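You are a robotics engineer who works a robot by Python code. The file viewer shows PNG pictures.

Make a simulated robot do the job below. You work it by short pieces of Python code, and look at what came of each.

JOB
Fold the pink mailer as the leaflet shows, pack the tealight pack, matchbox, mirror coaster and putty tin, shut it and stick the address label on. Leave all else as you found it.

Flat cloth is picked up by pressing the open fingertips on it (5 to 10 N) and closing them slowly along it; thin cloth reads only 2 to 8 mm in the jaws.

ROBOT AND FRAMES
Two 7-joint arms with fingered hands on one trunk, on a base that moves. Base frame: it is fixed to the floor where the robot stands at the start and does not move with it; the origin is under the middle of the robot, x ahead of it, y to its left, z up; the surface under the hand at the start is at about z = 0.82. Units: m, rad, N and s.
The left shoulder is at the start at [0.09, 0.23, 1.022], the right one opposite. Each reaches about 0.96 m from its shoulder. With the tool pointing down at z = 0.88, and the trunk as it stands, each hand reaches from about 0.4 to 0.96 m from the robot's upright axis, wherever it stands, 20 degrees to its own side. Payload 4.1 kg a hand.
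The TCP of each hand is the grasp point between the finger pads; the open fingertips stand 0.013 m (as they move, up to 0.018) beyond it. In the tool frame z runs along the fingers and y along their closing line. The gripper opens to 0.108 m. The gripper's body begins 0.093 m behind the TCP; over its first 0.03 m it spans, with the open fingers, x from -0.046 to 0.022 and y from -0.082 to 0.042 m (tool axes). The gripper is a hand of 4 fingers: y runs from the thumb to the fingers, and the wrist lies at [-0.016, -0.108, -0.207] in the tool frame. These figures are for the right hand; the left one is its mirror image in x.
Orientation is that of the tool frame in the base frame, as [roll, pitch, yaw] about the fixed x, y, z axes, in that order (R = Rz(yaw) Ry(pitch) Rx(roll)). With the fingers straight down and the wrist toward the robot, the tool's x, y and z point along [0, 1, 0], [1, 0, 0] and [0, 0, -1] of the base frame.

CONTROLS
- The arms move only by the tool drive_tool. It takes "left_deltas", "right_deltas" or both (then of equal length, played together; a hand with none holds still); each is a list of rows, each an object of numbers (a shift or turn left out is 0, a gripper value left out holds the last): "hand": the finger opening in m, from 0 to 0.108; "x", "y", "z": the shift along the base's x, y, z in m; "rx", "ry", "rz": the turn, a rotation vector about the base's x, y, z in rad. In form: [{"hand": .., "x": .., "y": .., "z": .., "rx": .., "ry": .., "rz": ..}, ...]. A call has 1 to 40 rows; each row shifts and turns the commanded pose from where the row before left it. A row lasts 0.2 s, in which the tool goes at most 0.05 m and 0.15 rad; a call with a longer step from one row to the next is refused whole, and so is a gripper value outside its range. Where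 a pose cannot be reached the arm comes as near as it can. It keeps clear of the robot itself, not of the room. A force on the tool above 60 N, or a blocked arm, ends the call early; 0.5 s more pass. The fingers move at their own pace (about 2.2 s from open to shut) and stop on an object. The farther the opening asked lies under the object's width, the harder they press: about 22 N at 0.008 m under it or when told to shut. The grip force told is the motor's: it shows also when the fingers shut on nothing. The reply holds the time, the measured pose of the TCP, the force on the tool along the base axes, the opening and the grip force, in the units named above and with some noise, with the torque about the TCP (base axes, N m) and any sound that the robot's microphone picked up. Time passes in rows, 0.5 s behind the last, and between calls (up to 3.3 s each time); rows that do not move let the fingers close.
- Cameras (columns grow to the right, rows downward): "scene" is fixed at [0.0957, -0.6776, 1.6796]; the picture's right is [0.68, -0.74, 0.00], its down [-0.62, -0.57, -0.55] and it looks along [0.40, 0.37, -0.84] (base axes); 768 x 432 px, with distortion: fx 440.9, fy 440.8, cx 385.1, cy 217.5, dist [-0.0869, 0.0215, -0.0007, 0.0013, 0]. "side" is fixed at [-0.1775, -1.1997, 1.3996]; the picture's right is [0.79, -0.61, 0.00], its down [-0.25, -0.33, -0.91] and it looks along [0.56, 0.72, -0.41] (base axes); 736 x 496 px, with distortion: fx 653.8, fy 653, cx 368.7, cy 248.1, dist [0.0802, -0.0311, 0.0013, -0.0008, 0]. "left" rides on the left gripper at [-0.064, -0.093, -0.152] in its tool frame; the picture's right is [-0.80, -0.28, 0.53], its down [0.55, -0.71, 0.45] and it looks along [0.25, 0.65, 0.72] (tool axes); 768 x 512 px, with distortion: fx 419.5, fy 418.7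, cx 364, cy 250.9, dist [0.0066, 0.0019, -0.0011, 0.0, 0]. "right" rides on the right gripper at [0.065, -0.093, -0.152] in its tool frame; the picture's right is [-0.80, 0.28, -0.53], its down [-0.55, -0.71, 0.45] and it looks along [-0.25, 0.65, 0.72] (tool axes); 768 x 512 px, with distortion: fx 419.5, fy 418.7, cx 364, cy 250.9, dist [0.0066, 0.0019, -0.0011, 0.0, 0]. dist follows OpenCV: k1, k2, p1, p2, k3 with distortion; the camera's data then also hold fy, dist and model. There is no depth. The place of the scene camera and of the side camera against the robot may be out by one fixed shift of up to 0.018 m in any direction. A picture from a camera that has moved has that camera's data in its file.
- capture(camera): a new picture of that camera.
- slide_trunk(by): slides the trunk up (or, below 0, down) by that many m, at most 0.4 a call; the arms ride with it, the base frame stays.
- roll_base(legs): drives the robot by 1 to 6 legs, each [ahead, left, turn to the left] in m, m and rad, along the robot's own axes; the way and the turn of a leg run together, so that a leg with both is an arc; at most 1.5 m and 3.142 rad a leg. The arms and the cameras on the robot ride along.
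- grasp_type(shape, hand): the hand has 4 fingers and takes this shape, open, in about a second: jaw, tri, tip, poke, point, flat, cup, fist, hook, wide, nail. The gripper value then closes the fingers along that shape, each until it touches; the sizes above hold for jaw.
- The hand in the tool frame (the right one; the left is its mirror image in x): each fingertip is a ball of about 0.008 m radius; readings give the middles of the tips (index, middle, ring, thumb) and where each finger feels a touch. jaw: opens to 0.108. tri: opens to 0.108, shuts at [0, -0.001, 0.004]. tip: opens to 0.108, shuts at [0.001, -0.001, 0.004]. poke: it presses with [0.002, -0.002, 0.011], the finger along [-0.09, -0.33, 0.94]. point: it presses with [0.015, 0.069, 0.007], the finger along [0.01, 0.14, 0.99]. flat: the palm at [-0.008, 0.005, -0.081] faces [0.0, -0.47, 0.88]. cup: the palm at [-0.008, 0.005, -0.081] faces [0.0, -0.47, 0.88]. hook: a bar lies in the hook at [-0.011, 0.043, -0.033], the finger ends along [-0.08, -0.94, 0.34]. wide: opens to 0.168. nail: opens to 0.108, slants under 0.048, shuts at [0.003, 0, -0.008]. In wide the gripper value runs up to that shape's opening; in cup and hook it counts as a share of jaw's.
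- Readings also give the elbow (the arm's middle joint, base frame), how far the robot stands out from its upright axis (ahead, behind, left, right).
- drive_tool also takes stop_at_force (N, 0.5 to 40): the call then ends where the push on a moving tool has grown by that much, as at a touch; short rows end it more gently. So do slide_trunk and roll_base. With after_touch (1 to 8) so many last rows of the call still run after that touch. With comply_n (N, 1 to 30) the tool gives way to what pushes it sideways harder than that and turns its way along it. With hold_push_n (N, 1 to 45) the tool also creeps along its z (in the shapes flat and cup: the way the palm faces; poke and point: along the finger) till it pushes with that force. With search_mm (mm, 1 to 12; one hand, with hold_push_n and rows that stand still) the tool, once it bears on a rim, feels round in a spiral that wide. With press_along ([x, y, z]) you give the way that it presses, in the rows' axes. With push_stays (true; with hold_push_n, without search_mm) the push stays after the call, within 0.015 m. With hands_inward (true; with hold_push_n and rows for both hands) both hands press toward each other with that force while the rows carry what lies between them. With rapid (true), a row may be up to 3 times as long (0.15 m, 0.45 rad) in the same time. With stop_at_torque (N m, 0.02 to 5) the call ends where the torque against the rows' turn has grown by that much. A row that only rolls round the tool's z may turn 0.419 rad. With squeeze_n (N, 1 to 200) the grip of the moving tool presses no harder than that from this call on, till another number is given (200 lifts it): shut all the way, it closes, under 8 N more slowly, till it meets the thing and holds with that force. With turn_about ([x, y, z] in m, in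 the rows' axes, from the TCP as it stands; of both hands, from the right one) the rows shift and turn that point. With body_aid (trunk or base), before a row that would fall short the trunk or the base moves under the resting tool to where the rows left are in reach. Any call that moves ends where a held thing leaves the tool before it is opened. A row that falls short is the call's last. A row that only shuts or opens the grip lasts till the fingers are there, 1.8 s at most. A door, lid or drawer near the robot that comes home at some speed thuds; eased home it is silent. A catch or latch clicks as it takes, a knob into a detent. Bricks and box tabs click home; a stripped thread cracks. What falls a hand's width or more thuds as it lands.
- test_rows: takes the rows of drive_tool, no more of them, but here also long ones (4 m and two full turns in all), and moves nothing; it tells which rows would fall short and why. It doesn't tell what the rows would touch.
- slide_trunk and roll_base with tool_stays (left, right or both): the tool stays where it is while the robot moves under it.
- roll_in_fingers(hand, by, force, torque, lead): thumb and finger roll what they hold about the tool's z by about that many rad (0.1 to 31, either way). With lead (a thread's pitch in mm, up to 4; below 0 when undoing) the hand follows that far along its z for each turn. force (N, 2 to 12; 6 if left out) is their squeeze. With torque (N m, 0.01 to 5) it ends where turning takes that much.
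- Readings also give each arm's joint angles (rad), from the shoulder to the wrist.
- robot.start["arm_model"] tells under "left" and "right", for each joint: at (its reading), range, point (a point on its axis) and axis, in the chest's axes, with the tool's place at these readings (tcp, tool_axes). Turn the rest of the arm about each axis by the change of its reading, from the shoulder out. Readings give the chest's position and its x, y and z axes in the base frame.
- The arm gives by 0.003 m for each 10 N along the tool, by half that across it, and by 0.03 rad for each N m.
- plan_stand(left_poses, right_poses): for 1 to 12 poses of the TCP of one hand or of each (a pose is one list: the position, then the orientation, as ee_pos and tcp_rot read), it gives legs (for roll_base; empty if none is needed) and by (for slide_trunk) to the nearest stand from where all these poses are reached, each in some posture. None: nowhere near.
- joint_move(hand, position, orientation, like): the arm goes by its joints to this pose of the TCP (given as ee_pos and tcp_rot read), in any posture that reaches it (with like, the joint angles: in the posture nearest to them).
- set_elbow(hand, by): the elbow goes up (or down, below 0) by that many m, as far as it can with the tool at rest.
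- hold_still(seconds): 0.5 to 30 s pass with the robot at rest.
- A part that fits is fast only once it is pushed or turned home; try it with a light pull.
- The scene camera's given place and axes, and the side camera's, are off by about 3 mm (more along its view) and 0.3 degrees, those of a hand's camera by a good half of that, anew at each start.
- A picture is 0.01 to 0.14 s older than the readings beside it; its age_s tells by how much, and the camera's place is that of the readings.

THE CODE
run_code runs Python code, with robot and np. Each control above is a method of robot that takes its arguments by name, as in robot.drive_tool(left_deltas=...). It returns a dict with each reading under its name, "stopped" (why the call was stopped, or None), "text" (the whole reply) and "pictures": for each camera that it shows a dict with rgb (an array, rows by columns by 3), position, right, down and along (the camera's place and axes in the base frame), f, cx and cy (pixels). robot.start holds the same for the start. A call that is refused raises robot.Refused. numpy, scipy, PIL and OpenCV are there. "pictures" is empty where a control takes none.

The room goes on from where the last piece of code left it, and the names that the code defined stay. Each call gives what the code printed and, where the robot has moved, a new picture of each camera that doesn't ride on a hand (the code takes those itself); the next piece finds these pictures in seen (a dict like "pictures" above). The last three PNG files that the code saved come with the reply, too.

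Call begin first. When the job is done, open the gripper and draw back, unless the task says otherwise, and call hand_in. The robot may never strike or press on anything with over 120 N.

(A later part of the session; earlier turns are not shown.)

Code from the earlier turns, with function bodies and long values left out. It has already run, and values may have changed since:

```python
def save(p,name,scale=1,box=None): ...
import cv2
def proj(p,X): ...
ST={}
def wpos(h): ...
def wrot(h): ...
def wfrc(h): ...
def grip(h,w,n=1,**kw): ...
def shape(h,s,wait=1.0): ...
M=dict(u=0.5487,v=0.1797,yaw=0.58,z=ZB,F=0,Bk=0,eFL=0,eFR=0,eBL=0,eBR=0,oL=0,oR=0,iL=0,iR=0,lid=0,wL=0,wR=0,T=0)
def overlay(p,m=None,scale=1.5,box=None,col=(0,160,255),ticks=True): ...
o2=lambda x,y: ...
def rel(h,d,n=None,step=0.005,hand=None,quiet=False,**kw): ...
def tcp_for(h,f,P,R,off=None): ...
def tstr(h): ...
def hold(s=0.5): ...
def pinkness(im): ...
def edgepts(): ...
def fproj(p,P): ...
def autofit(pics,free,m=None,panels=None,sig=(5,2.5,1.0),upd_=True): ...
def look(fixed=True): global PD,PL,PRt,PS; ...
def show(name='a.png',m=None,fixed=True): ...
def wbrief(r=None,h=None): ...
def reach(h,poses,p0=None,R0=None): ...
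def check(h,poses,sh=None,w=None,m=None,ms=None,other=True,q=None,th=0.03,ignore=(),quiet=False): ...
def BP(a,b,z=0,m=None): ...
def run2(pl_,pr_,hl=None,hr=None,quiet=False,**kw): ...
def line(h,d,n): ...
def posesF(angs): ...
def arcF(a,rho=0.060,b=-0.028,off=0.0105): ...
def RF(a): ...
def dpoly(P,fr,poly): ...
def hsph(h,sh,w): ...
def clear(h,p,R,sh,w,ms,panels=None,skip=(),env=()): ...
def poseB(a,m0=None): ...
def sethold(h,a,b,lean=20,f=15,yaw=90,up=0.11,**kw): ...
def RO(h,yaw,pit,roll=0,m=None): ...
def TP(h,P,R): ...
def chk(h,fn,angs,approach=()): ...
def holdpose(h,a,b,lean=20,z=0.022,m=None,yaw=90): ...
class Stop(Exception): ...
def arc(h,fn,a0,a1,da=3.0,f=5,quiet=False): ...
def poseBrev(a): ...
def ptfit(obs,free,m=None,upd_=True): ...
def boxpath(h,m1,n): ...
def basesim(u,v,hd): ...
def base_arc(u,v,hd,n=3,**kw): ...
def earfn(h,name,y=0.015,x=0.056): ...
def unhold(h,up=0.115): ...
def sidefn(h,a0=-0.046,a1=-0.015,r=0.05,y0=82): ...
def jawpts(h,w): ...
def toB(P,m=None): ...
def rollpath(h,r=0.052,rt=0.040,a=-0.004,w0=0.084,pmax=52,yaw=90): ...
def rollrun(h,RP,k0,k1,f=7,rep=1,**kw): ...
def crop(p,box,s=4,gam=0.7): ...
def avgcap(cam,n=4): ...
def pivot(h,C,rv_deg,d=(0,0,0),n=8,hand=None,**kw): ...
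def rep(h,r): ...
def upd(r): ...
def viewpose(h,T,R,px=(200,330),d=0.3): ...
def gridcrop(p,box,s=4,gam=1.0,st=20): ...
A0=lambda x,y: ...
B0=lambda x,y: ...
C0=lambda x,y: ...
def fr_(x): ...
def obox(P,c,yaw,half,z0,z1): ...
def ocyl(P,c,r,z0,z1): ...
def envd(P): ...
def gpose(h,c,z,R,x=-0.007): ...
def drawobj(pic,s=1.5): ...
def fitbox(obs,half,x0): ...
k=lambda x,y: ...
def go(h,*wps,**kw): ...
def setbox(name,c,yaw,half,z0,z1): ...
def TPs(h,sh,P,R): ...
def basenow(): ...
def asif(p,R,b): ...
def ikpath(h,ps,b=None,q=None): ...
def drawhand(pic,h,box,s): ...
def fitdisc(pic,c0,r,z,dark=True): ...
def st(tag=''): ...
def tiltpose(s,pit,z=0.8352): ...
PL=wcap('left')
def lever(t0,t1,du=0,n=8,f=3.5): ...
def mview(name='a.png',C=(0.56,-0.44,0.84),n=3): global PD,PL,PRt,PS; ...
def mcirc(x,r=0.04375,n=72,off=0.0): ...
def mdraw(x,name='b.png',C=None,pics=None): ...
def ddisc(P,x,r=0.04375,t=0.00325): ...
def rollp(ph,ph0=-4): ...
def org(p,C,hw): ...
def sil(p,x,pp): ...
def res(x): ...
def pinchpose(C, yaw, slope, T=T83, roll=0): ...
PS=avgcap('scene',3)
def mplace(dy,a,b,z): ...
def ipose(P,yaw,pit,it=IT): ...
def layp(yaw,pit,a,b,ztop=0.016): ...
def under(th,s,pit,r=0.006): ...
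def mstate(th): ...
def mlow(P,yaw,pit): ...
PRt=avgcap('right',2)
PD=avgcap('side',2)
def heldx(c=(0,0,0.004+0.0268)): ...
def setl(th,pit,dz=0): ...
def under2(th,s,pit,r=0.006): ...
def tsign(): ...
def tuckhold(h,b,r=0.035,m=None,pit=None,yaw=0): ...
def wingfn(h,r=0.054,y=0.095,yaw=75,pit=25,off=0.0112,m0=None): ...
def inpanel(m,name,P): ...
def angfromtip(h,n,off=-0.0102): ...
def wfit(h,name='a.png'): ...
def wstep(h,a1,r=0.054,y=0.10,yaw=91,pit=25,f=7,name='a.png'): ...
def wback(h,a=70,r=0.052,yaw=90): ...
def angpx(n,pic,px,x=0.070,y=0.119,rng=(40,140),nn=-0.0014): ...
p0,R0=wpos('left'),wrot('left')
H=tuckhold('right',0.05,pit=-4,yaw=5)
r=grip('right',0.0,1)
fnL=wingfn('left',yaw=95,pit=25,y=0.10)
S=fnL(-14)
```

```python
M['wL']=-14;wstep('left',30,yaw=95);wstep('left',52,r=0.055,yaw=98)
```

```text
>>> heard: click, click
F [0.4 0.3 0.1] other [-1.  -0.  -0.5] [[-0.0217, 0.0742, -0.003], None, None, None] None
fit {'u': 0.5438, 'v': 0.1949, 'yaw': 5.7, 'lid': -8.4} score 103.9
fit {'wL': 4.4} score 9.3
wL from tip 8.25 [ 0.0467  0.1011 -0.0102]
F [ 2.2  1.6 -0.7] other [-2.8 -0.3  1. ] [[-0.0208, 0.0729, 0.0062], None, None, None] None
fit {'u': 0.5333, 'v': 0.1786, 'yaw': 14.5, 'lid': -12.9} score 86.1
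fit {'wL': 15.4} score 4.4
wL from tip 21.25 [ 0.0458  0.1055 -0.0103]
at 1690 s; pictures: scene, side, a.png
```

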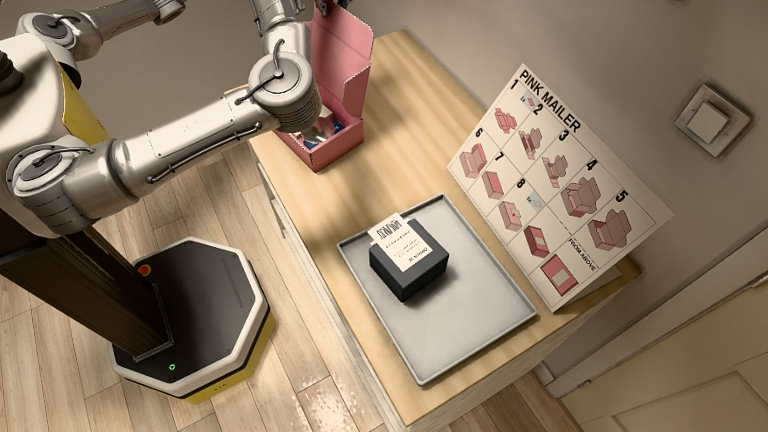

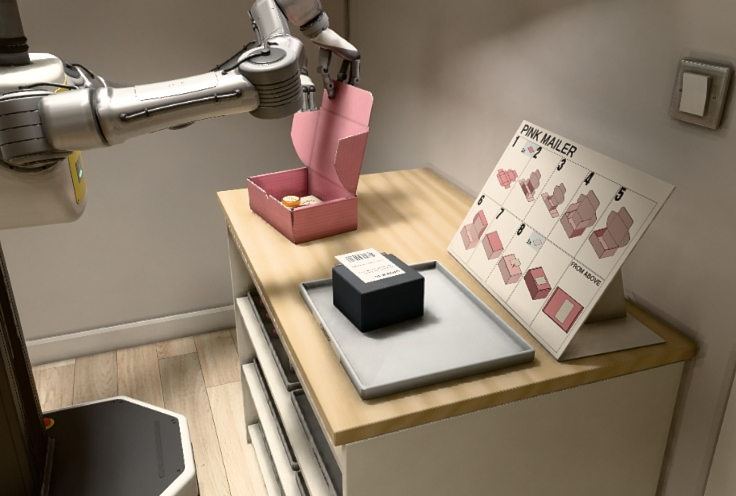

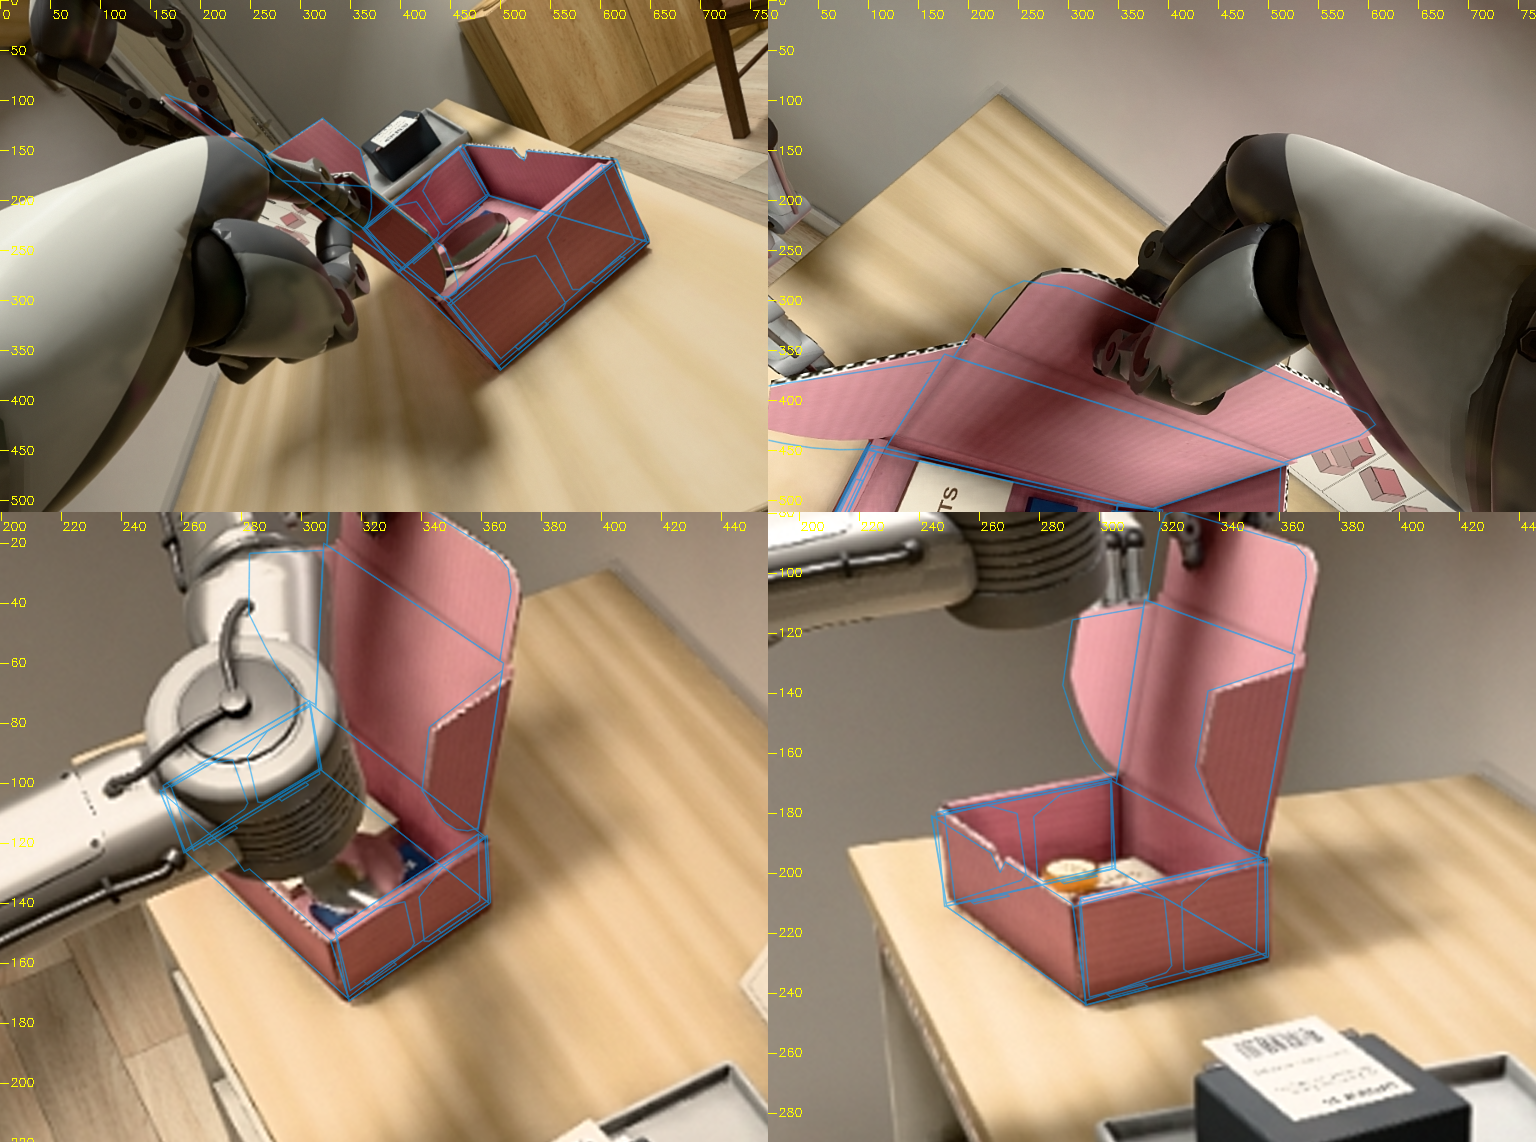

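```python
hold(1.0);print(wfrc('left'),wfrc('right'),ST['right_touch'],ST['right_fingertips'])
PL=avgcap('left',4);PD=avgcap('side',4);PRt=avgcap('right',3)
save(np.vstack([np.hstack([crop(PL,(330,110,670,380),3,0.6),crop(PD,(235,150,365,260),6,0.7)[:, :,:][:810] if False else cv2.resize(crop(PD,(230,130,370,260),6,0.7),(872,810))])]),'a.png')
save(PRt['rgb'],'b.png')
```

```text
[ 1.9352  0.5148 -1.4   ] [-2.9902 -1.4828  0.3   ] [[0.0065, -0.0047, 0.0028], [-0.0104, -0.0022, 0.0031], [-0.0286, 0.0004, 0.0003], [0.0007, -0.0068, 0.0041]] [[0.0073, 0.0, 0.0032], [-0.0091, 0.0031, 0.0034], [-0.029, 0.0052, 0.0007], [0.0003, -0.0132, 0.0028]]
at 1691 s; pictures: scene, side, a.png, b.png
```

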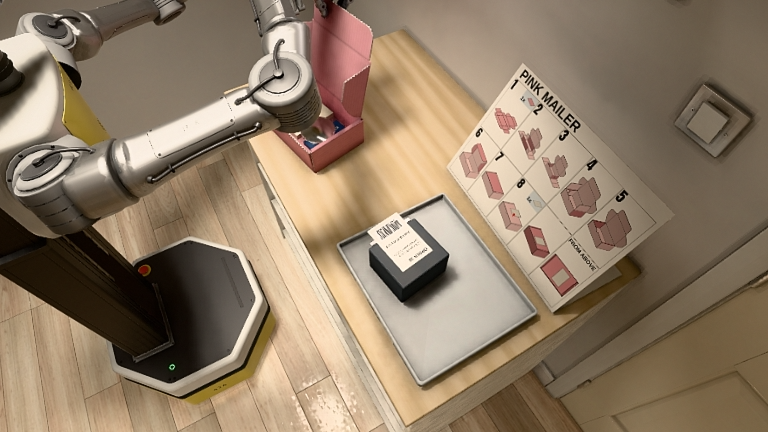

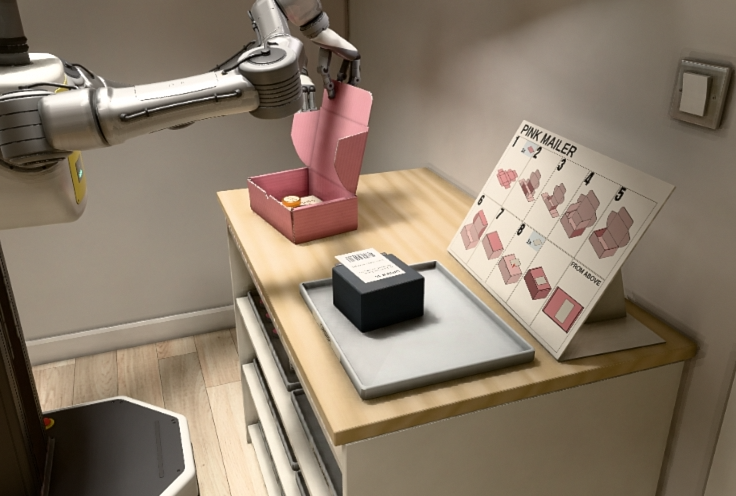

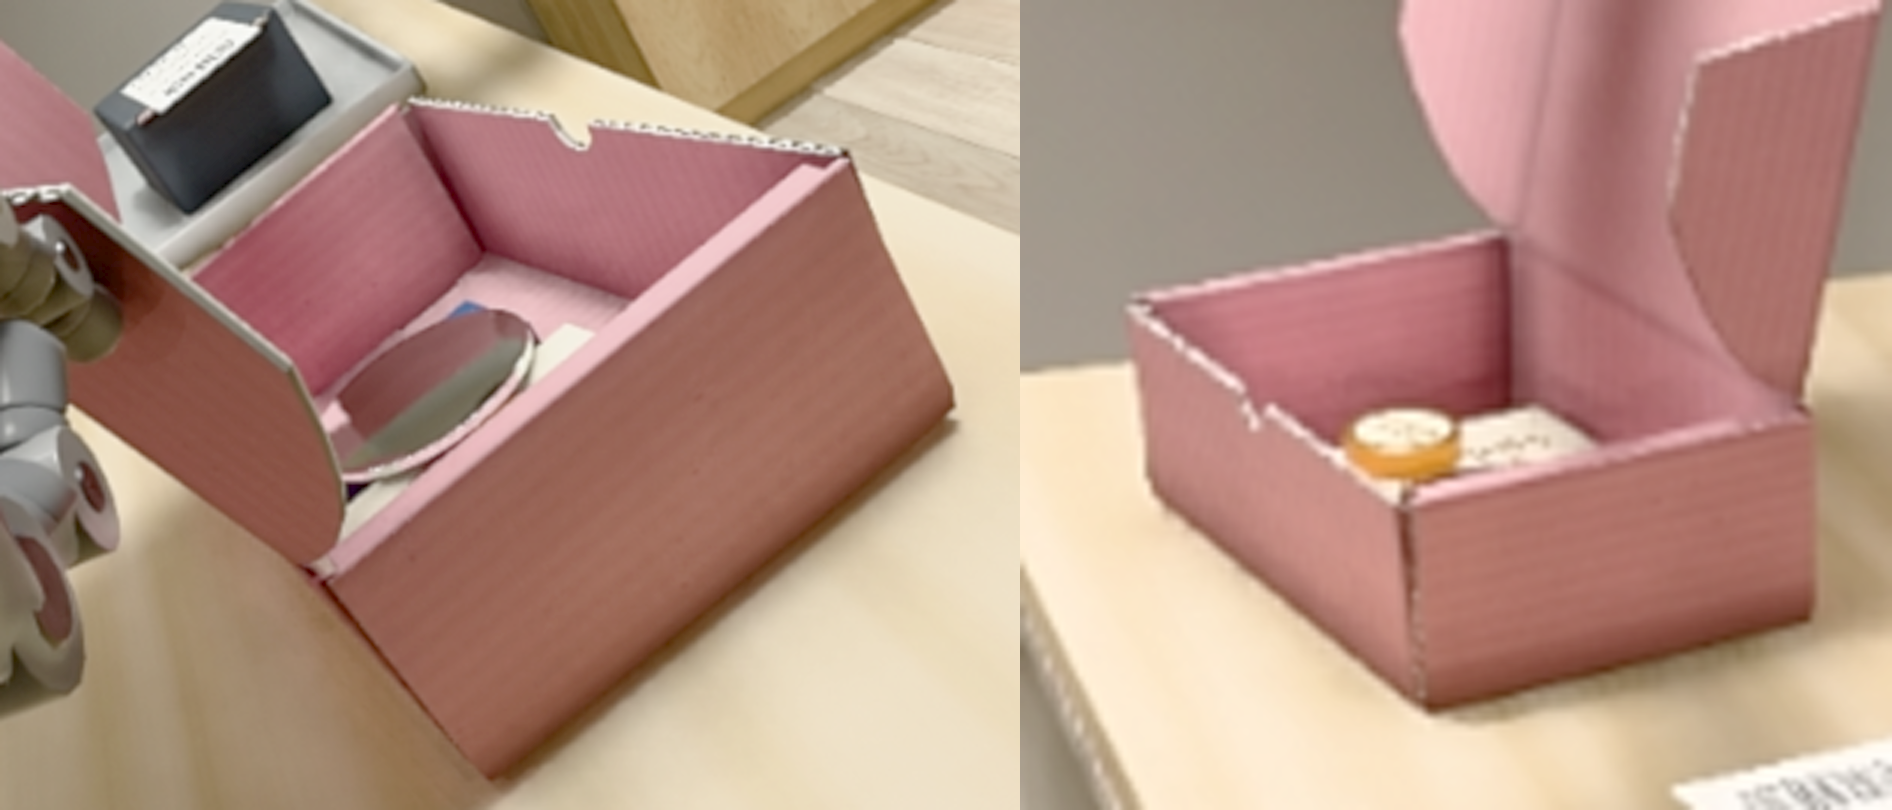

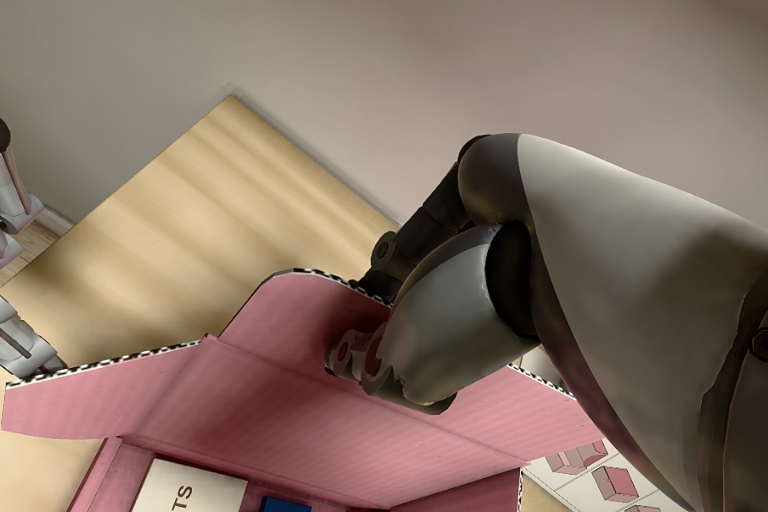

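```python
rel('right',(0,0,-0.002),n=2,quiet=True);print(wfrc('right'))
wstep('left',45,r=0.052,yaw=98,name='b.png');wstep('left',M['wL']+25,r=0.052,yaw=98)
```

```text
[-1.9352 -0.5148 -0.3   ]
F [ 1.2  0.6 -0.5] other [-1.6 -1.  -0.3] [[-0.0199, 0.0735, 0.0054], None, None, None] None
fit {'u': 0.5415, 'v': 0.1771, 'yaw': 11.0, 'lid': -11.4} score 101.4
fit {'wL': 51.1} score 12.3
wL from tip 50.75 [ 0.0654  0.099  -0.0103]
F [-1.2  1.3  0.5] other [ 0.5 -3.1 -0.1] [[-0.0132, 0.074, 0.0064], None, None, None] None
fit {'u': 0.5449, 'v': 0.1799, 'yaw': 10.3, 'lid': -9.8} score 86.5
fit {'wL': 77.4} score 7.9
wL from tip 74.5 [ 0.0551  0.1015 -0.0102]
at 1696 s; pictures: scene, side, b.png, a.png
```

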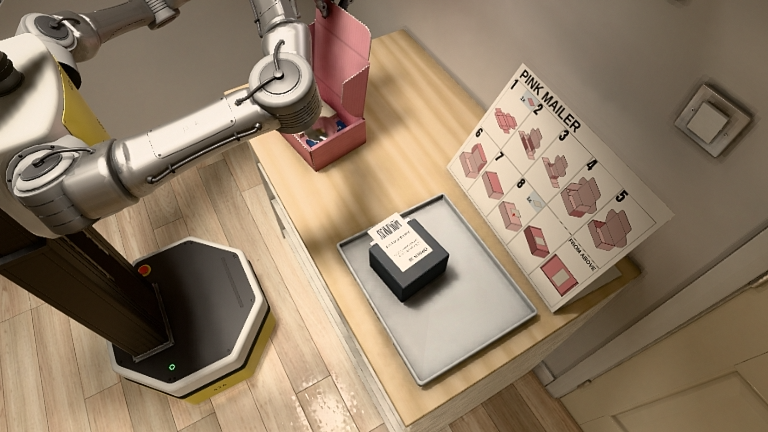

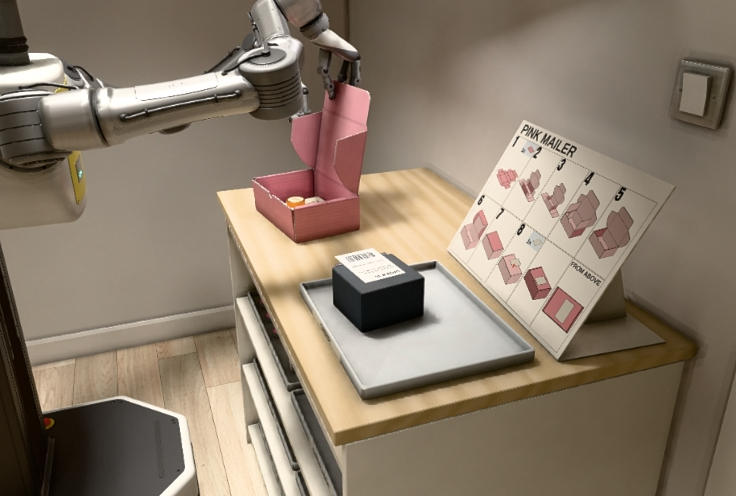

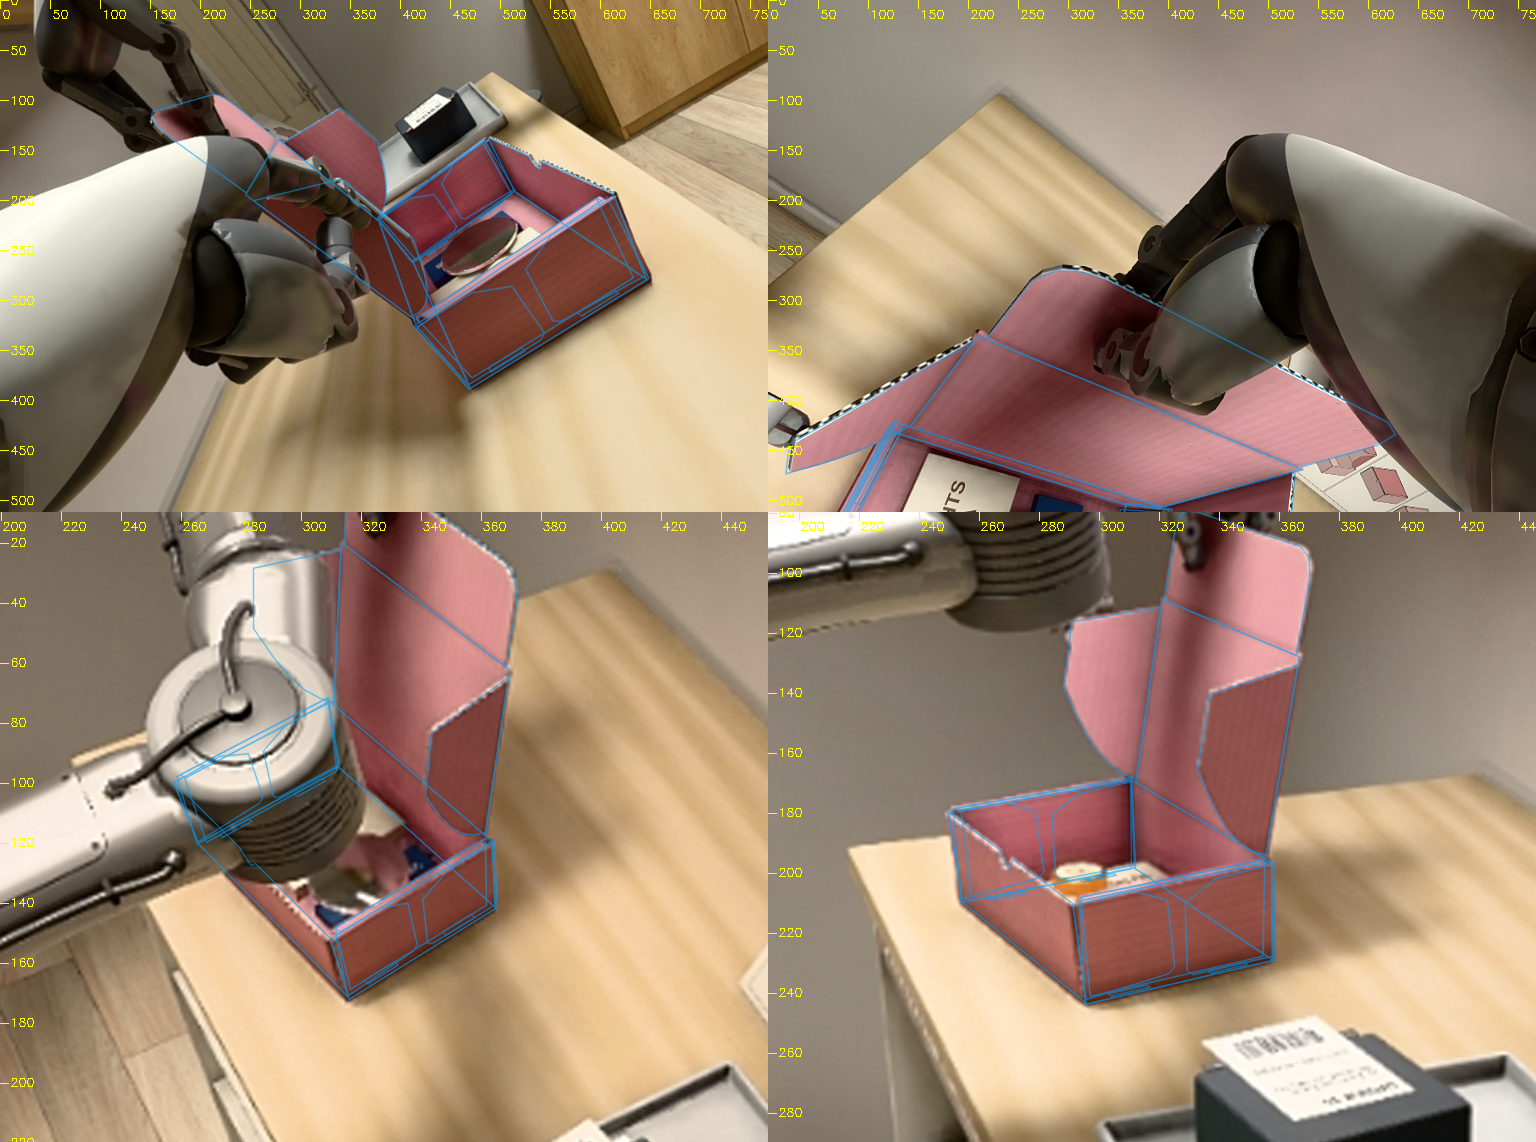

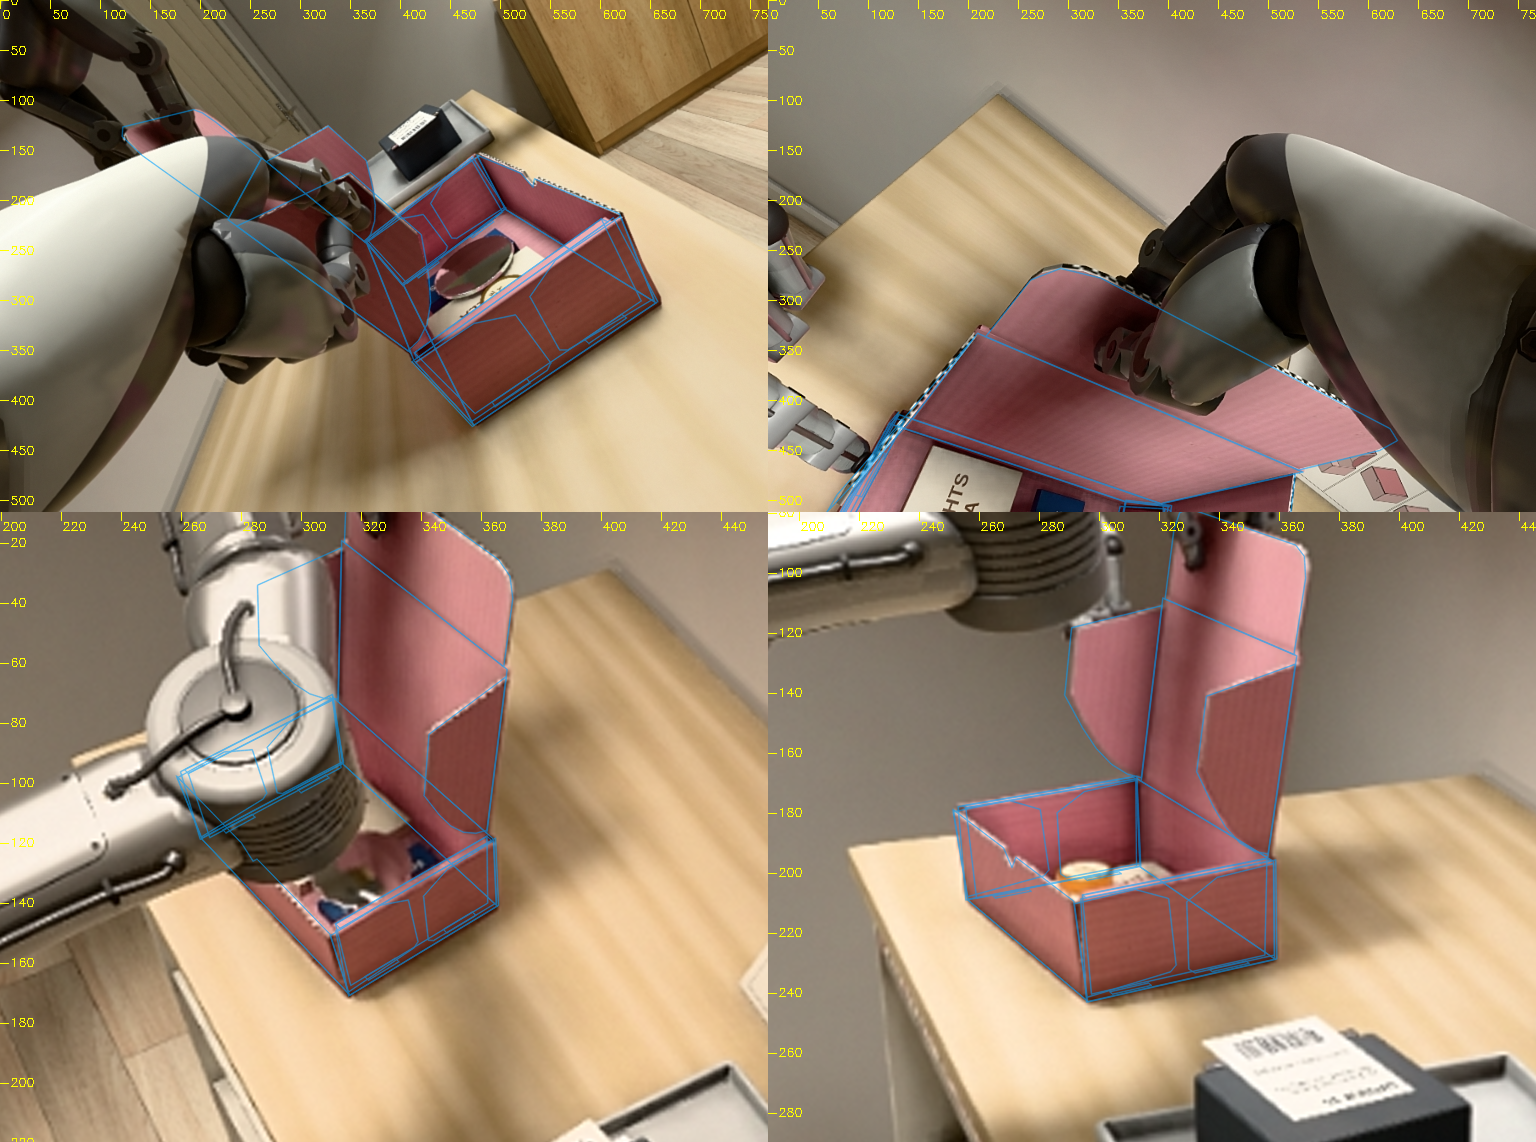

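```python
wstep('left',100,r=0.052,yaw=92,name='b.png');wstep('left',115,r=0.053,yaw=88,name='b.png');wstep('left',126,r=0.054,yaw=84)
```

```text
F [-0.2  1.3 -0.2] other [-0.1 -3.1  0.3] [[-0.0111, 0.0748, 0.0056], None, None, None] None
fit {'u': 0.5453, 'v': 0.181, 'yaw': 9.6, 'lid': -9.5} score 86.4
fit {'wL': 106.2} score 5.6
wL from tip 100.25 [ 0.0525  0.1002 -0.0102]
F [-1.8  0.7 -0.2] other [ 0.5 -2.   0.3] [[-0.0113, 0.0754, 0.0061], None, None, None] None
fit {'u': 0.5449, 'v': 0.1822, 'yaw': 9.1, 'lid': -9.6} score 95.2
fit {'wL': 119.2} score 6.5
wL from tip 115.0 [ 0.0538  0.1008 -0.0102]
F [-1.5  1.4  0. ] other [ 1.3 -2.   0.8] [[-0.0116, 0.0759, 0.0053], None, None, None] None
fit {'u': 0.5472, 'v': 0.1837, 'yaw': 8.6, 'lid': -8.6} score 105.4
fit {'wL': 130.5} score 5.5
wL from tip 128.0 [ 0.0552  0.1016 -0.0101]
at 1702 s; pictures: scene, side, b.png, a.png
```

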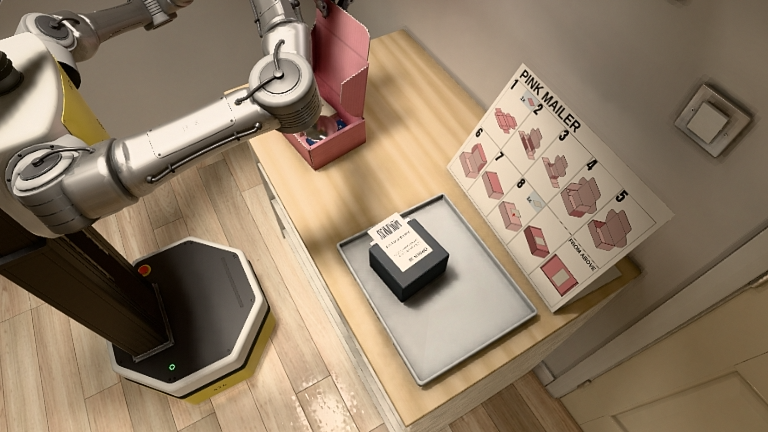

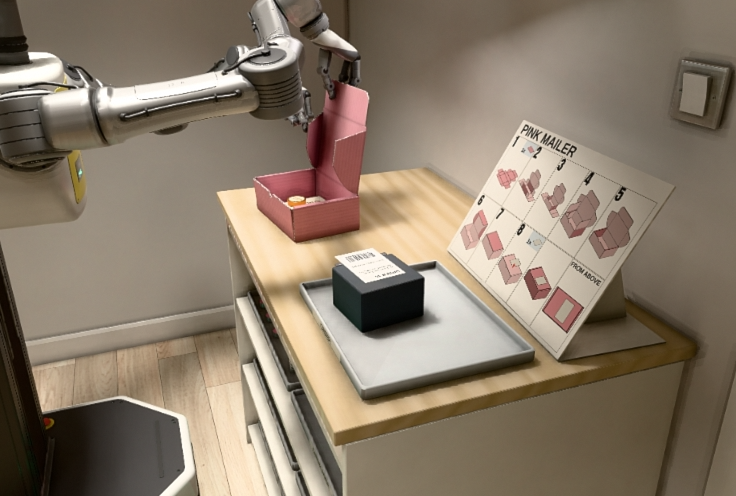

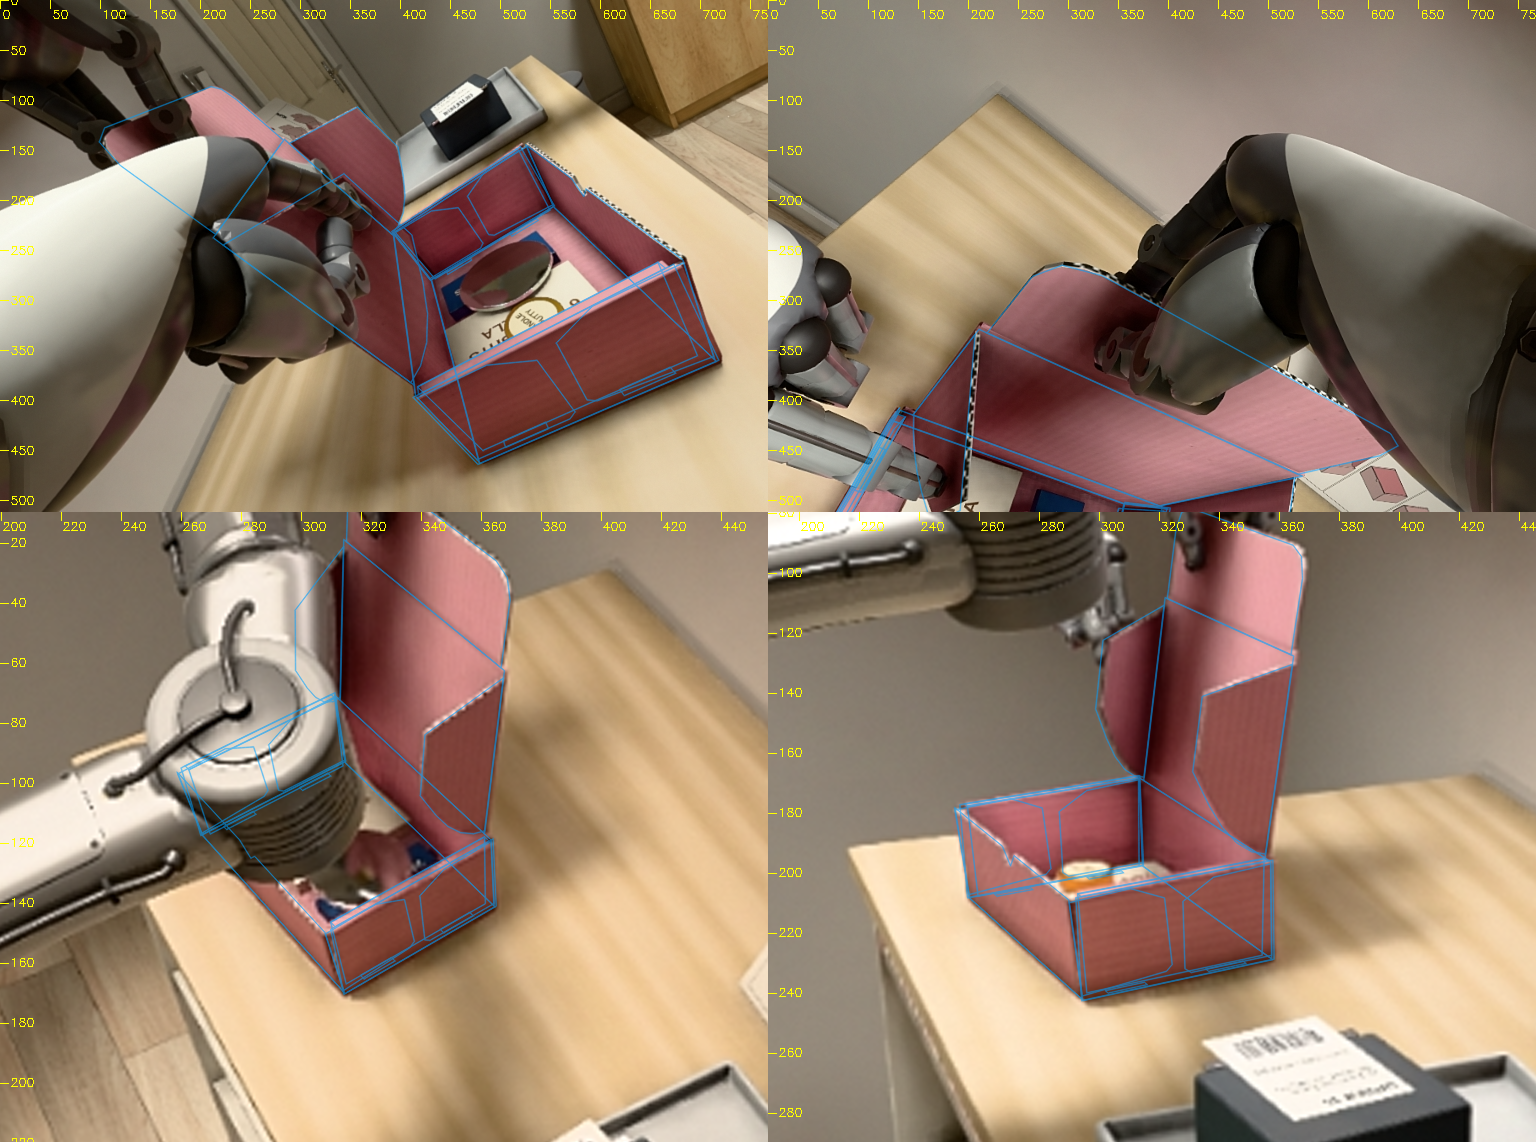

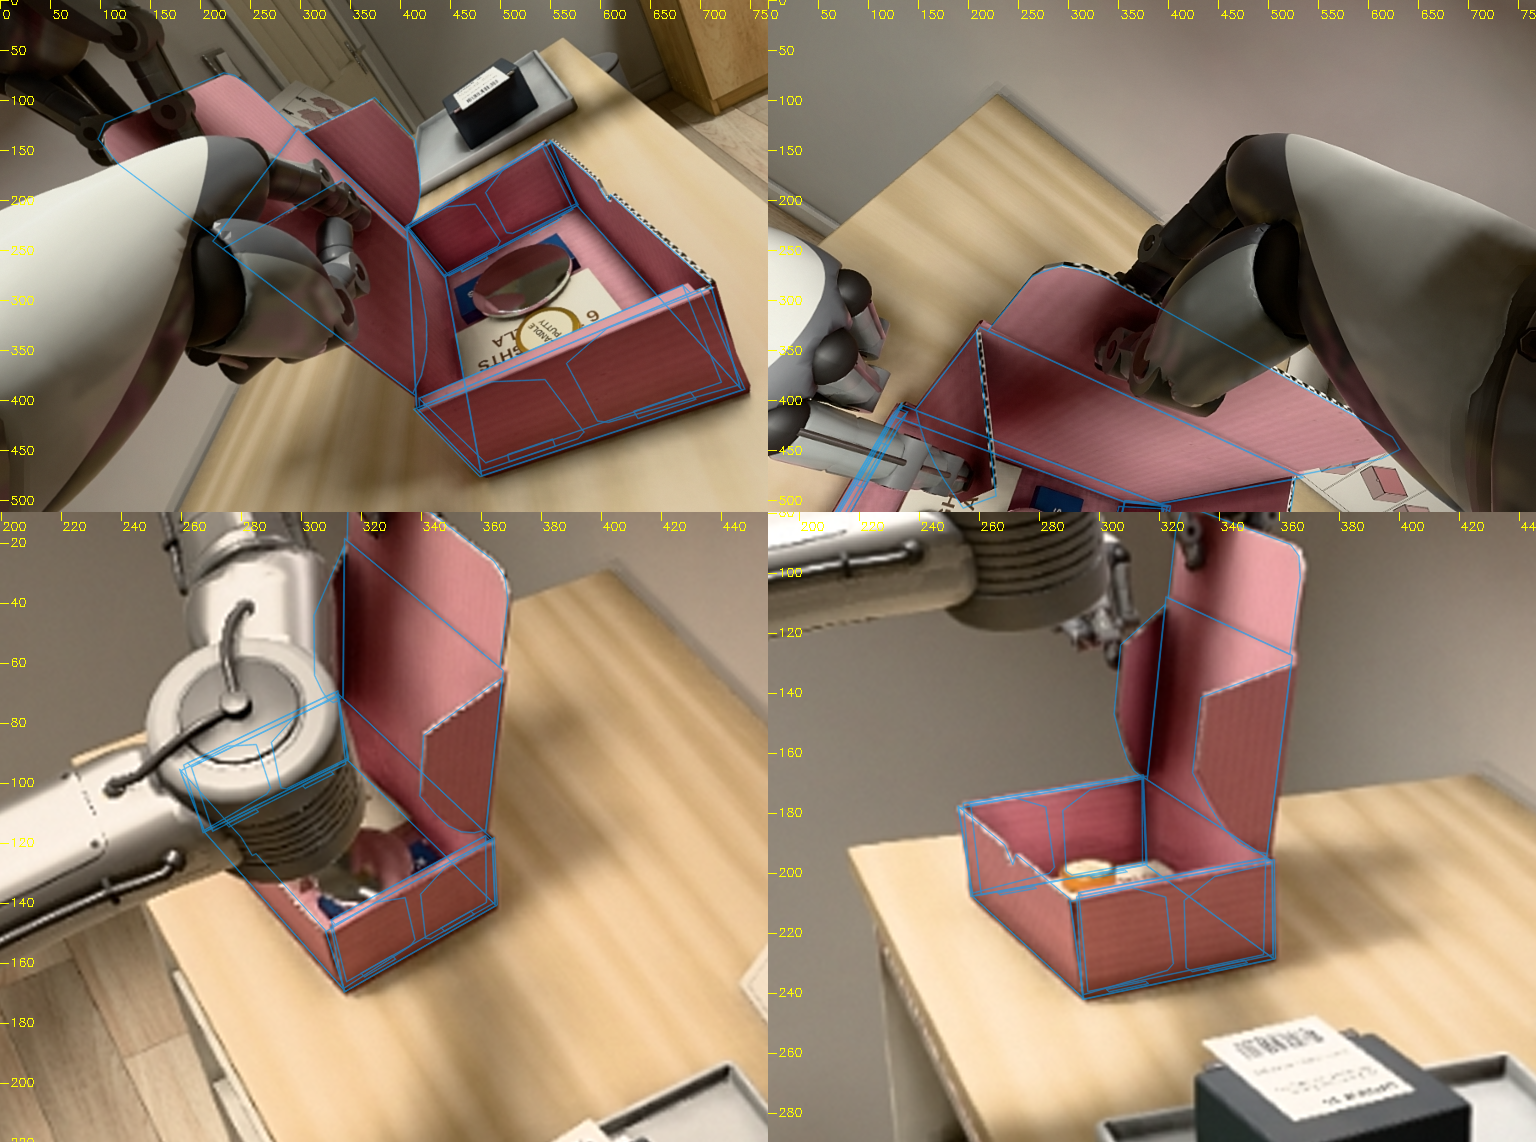

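```python
wback('left',a=72,yaw=86);M['wL']=90
p0,R0=wpos('left'),wrot('left');go('left',(p0+[-0.02,0.06,0.02],R0))
r=upd(robot.drive_tool(right_deltas=[{'hand':w} for w in(0.01,0.02,0.035,0.05)]));hold(0.6)
p0,R0=wpos('right'),wrot('right');go('right',(p0+[0.006,0,0.075],R0))
R=RO('right',25,20);pv_=viewpose('right',BP(0.03,0.03,0.08),R,px=(215,280),d=0.36);print(pv_[0])
go('right',(np.array([0.55,0.15,1.17]),R),pv_)
look();autofit([PL,PRt,PS,PD],['u','v','yaw','lid','T']);autofit([PL,PRt,PS,PD],['wL','wR'],panels=['wL','wR'],sig=(2,1));show('a.png')
save(crop(avgcap('right',4),(0,60,440,460),3,0.7),'b.png')
```

```text
fit {'u': 0.5479, 'v': 0.189, 'yaw': 7.3, 'lid': -7.7} score 117.2
fit {'wL': 80.9} score 5.7
None
  chk left n 3 jm 0.60  
L p [0.5554 0.4451 0.9995] y [ 0.2  -0.89  0.42] z [ 0.09 -0.41 -0.91] F [ 0.5 -0.2 -0.3] w 0.1037 q [ 0.66  1.08 -0.15  1.91  2.   -1.25 -0.58] touch []
  chk right n 3 jm 0.29  T:18(thumbTIP@0)
R p [0.6557 0.2523 1.1623] y [ 1.    0.06 -0.07] z [-0.07 -0.01 -1.  ] F [ 0.  -1.8  0.2] w 0.0489 q [ 1.78  0.49 -1.    1.44  1.22 -1.72  1.19] touch []
[0.4992 0.1001 1.0327]
  chk right n 12 jm 0.00  table:-1(upper@11)
Traceback (most recent call last):
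  File "code228", line 6, in <module>
    go('right',(np.array([0.55,0.15,1.17]),R),pv_)
    ~~^^^^^^^^^^^^^^^^^^^^^^^^^^^^^^^^^^^^^^^^^^^^
  File "code129", line 3, in go
    r=_go0(h,*wps,**kw)
  File "code31", line 33, in go
    if bad: raise Exception('refused '+str(bad))
            ^^^^^^^^^^^^^^^^^^^^^^^^^^^^^^^^^^^^
Exception: refused ['table']
at 1711 s; pictures: scene, side, a.png
```

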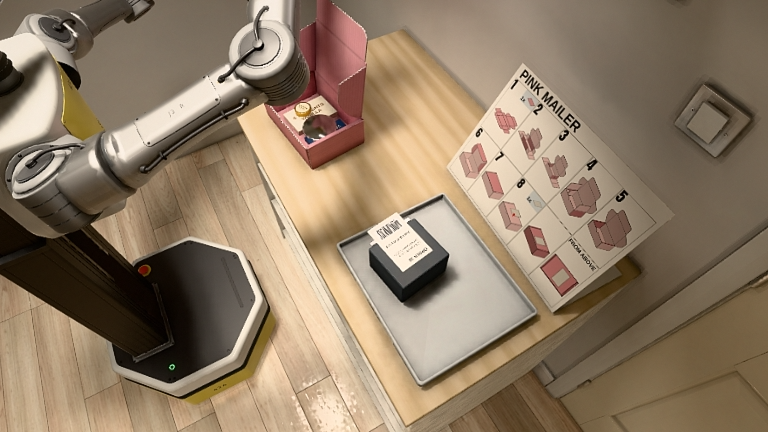

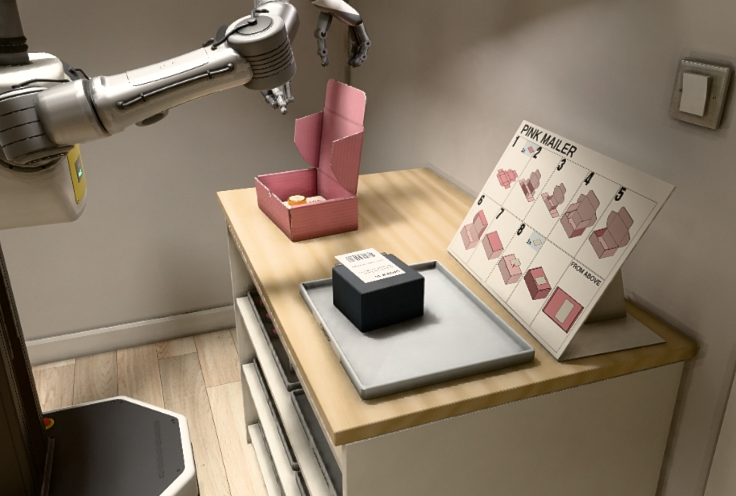

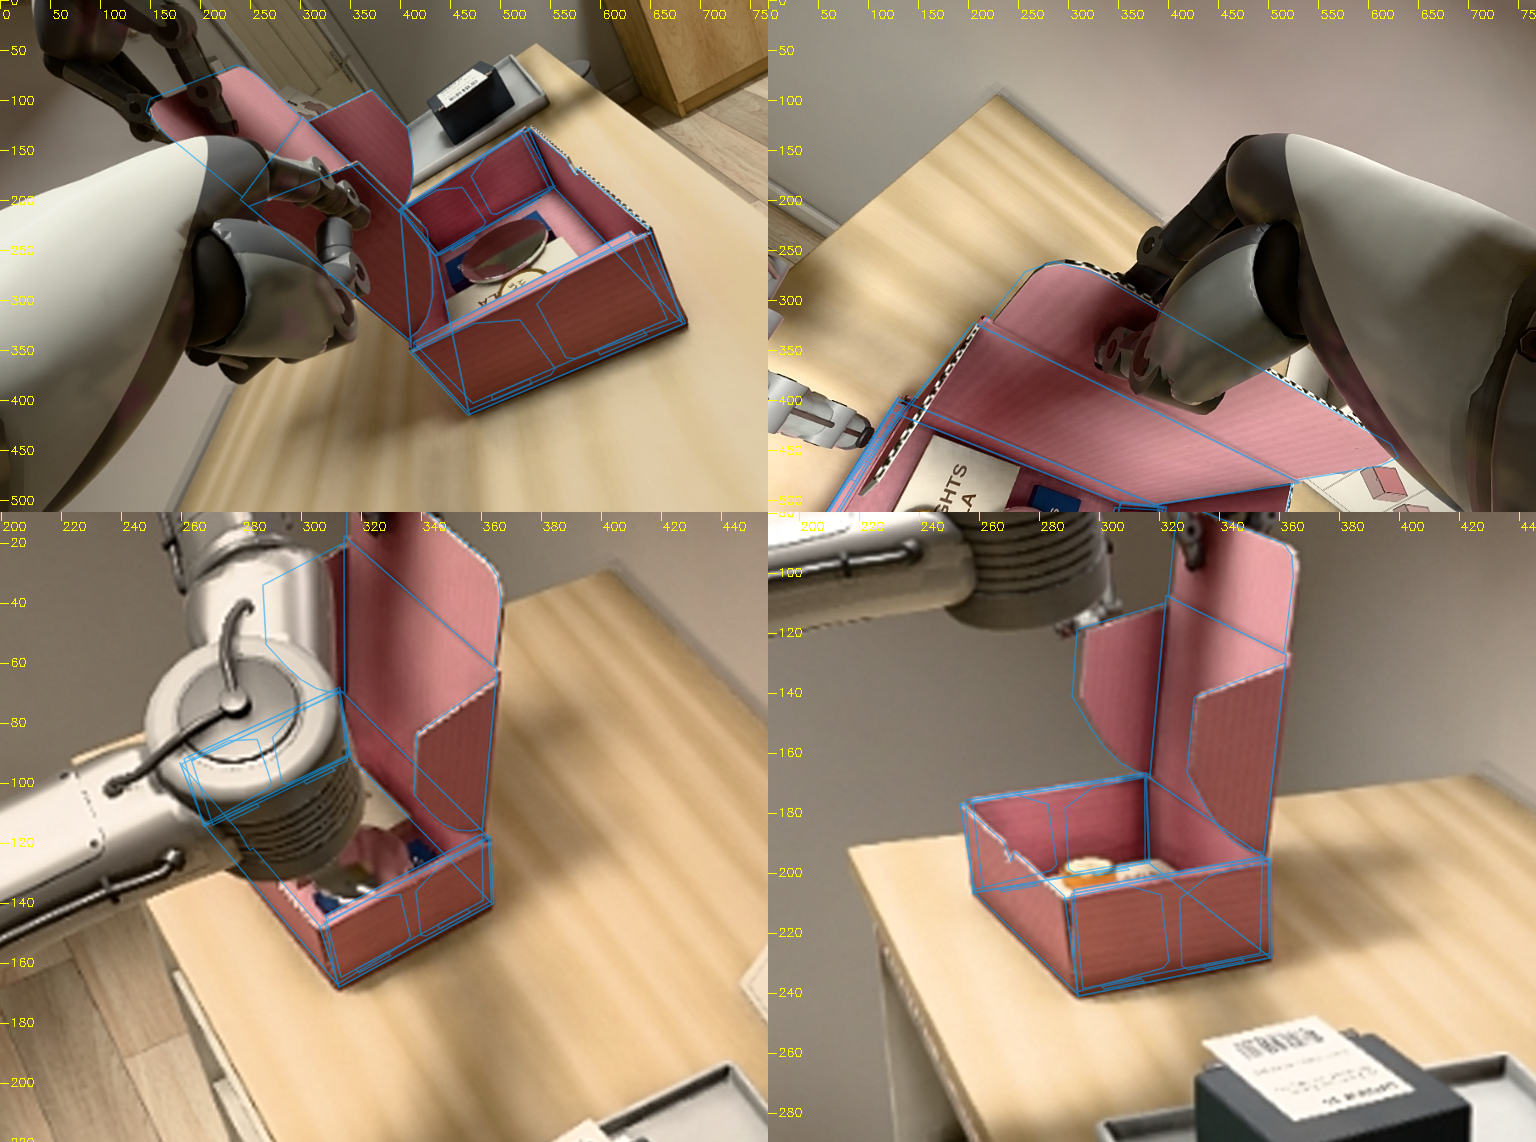

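```python
M['wL']=92
R=RO('right',80,10)
go('right',(np.array([0.63,0.08,1.17]),RO('right',50,5)),(np.array([0.555,0.04,1.06]),R))
look();autofit([PL,PRt,PS,PD],['u','v','yaw','lid','T']);show('a.png')
a=avgcap('right',4);b=avgcap('left',4)
ca=proj(a,BP(0,0.1085,0.02)[None])[0].astype(int);cb=proj(b,BP(0,-0.1085,0.02)[None])[0].astype(int);print(ca,cb)
def cc(p,c,hw=110,s=3.5,gam=0.6):
    x=int(np.clip(c[0]-hw,0,768-2*hw));y=int(np.clip(c[1]-hw,0,512-2*hw));return crop(p,(x,y,x+2*hw,y+2*hw),s,gam)
save(np.hstack([cc(b,cb),cc(a,ca)]),'b.png')
```

```text
chk right n 13 jm 0.34  
R p [0.5566 0.042  1.0647] y [0.05 0.98 0.17] z [ 0.01  0.17 -0.98] F [-0.1  0.3  0.3] w 0.0489 q [ 1.1   0.99 -0.44  1.85  1.96 -1.44 -0.42] touch []
fit {'u': 0.5491, 'v': 0.1896, 'yaw': 6.8, 'lid': -7.9, 'T': -2.6} score 149.4
[272 238] [474 209]
at 1714 s; pictures: scene, side, a.png, b.png
```

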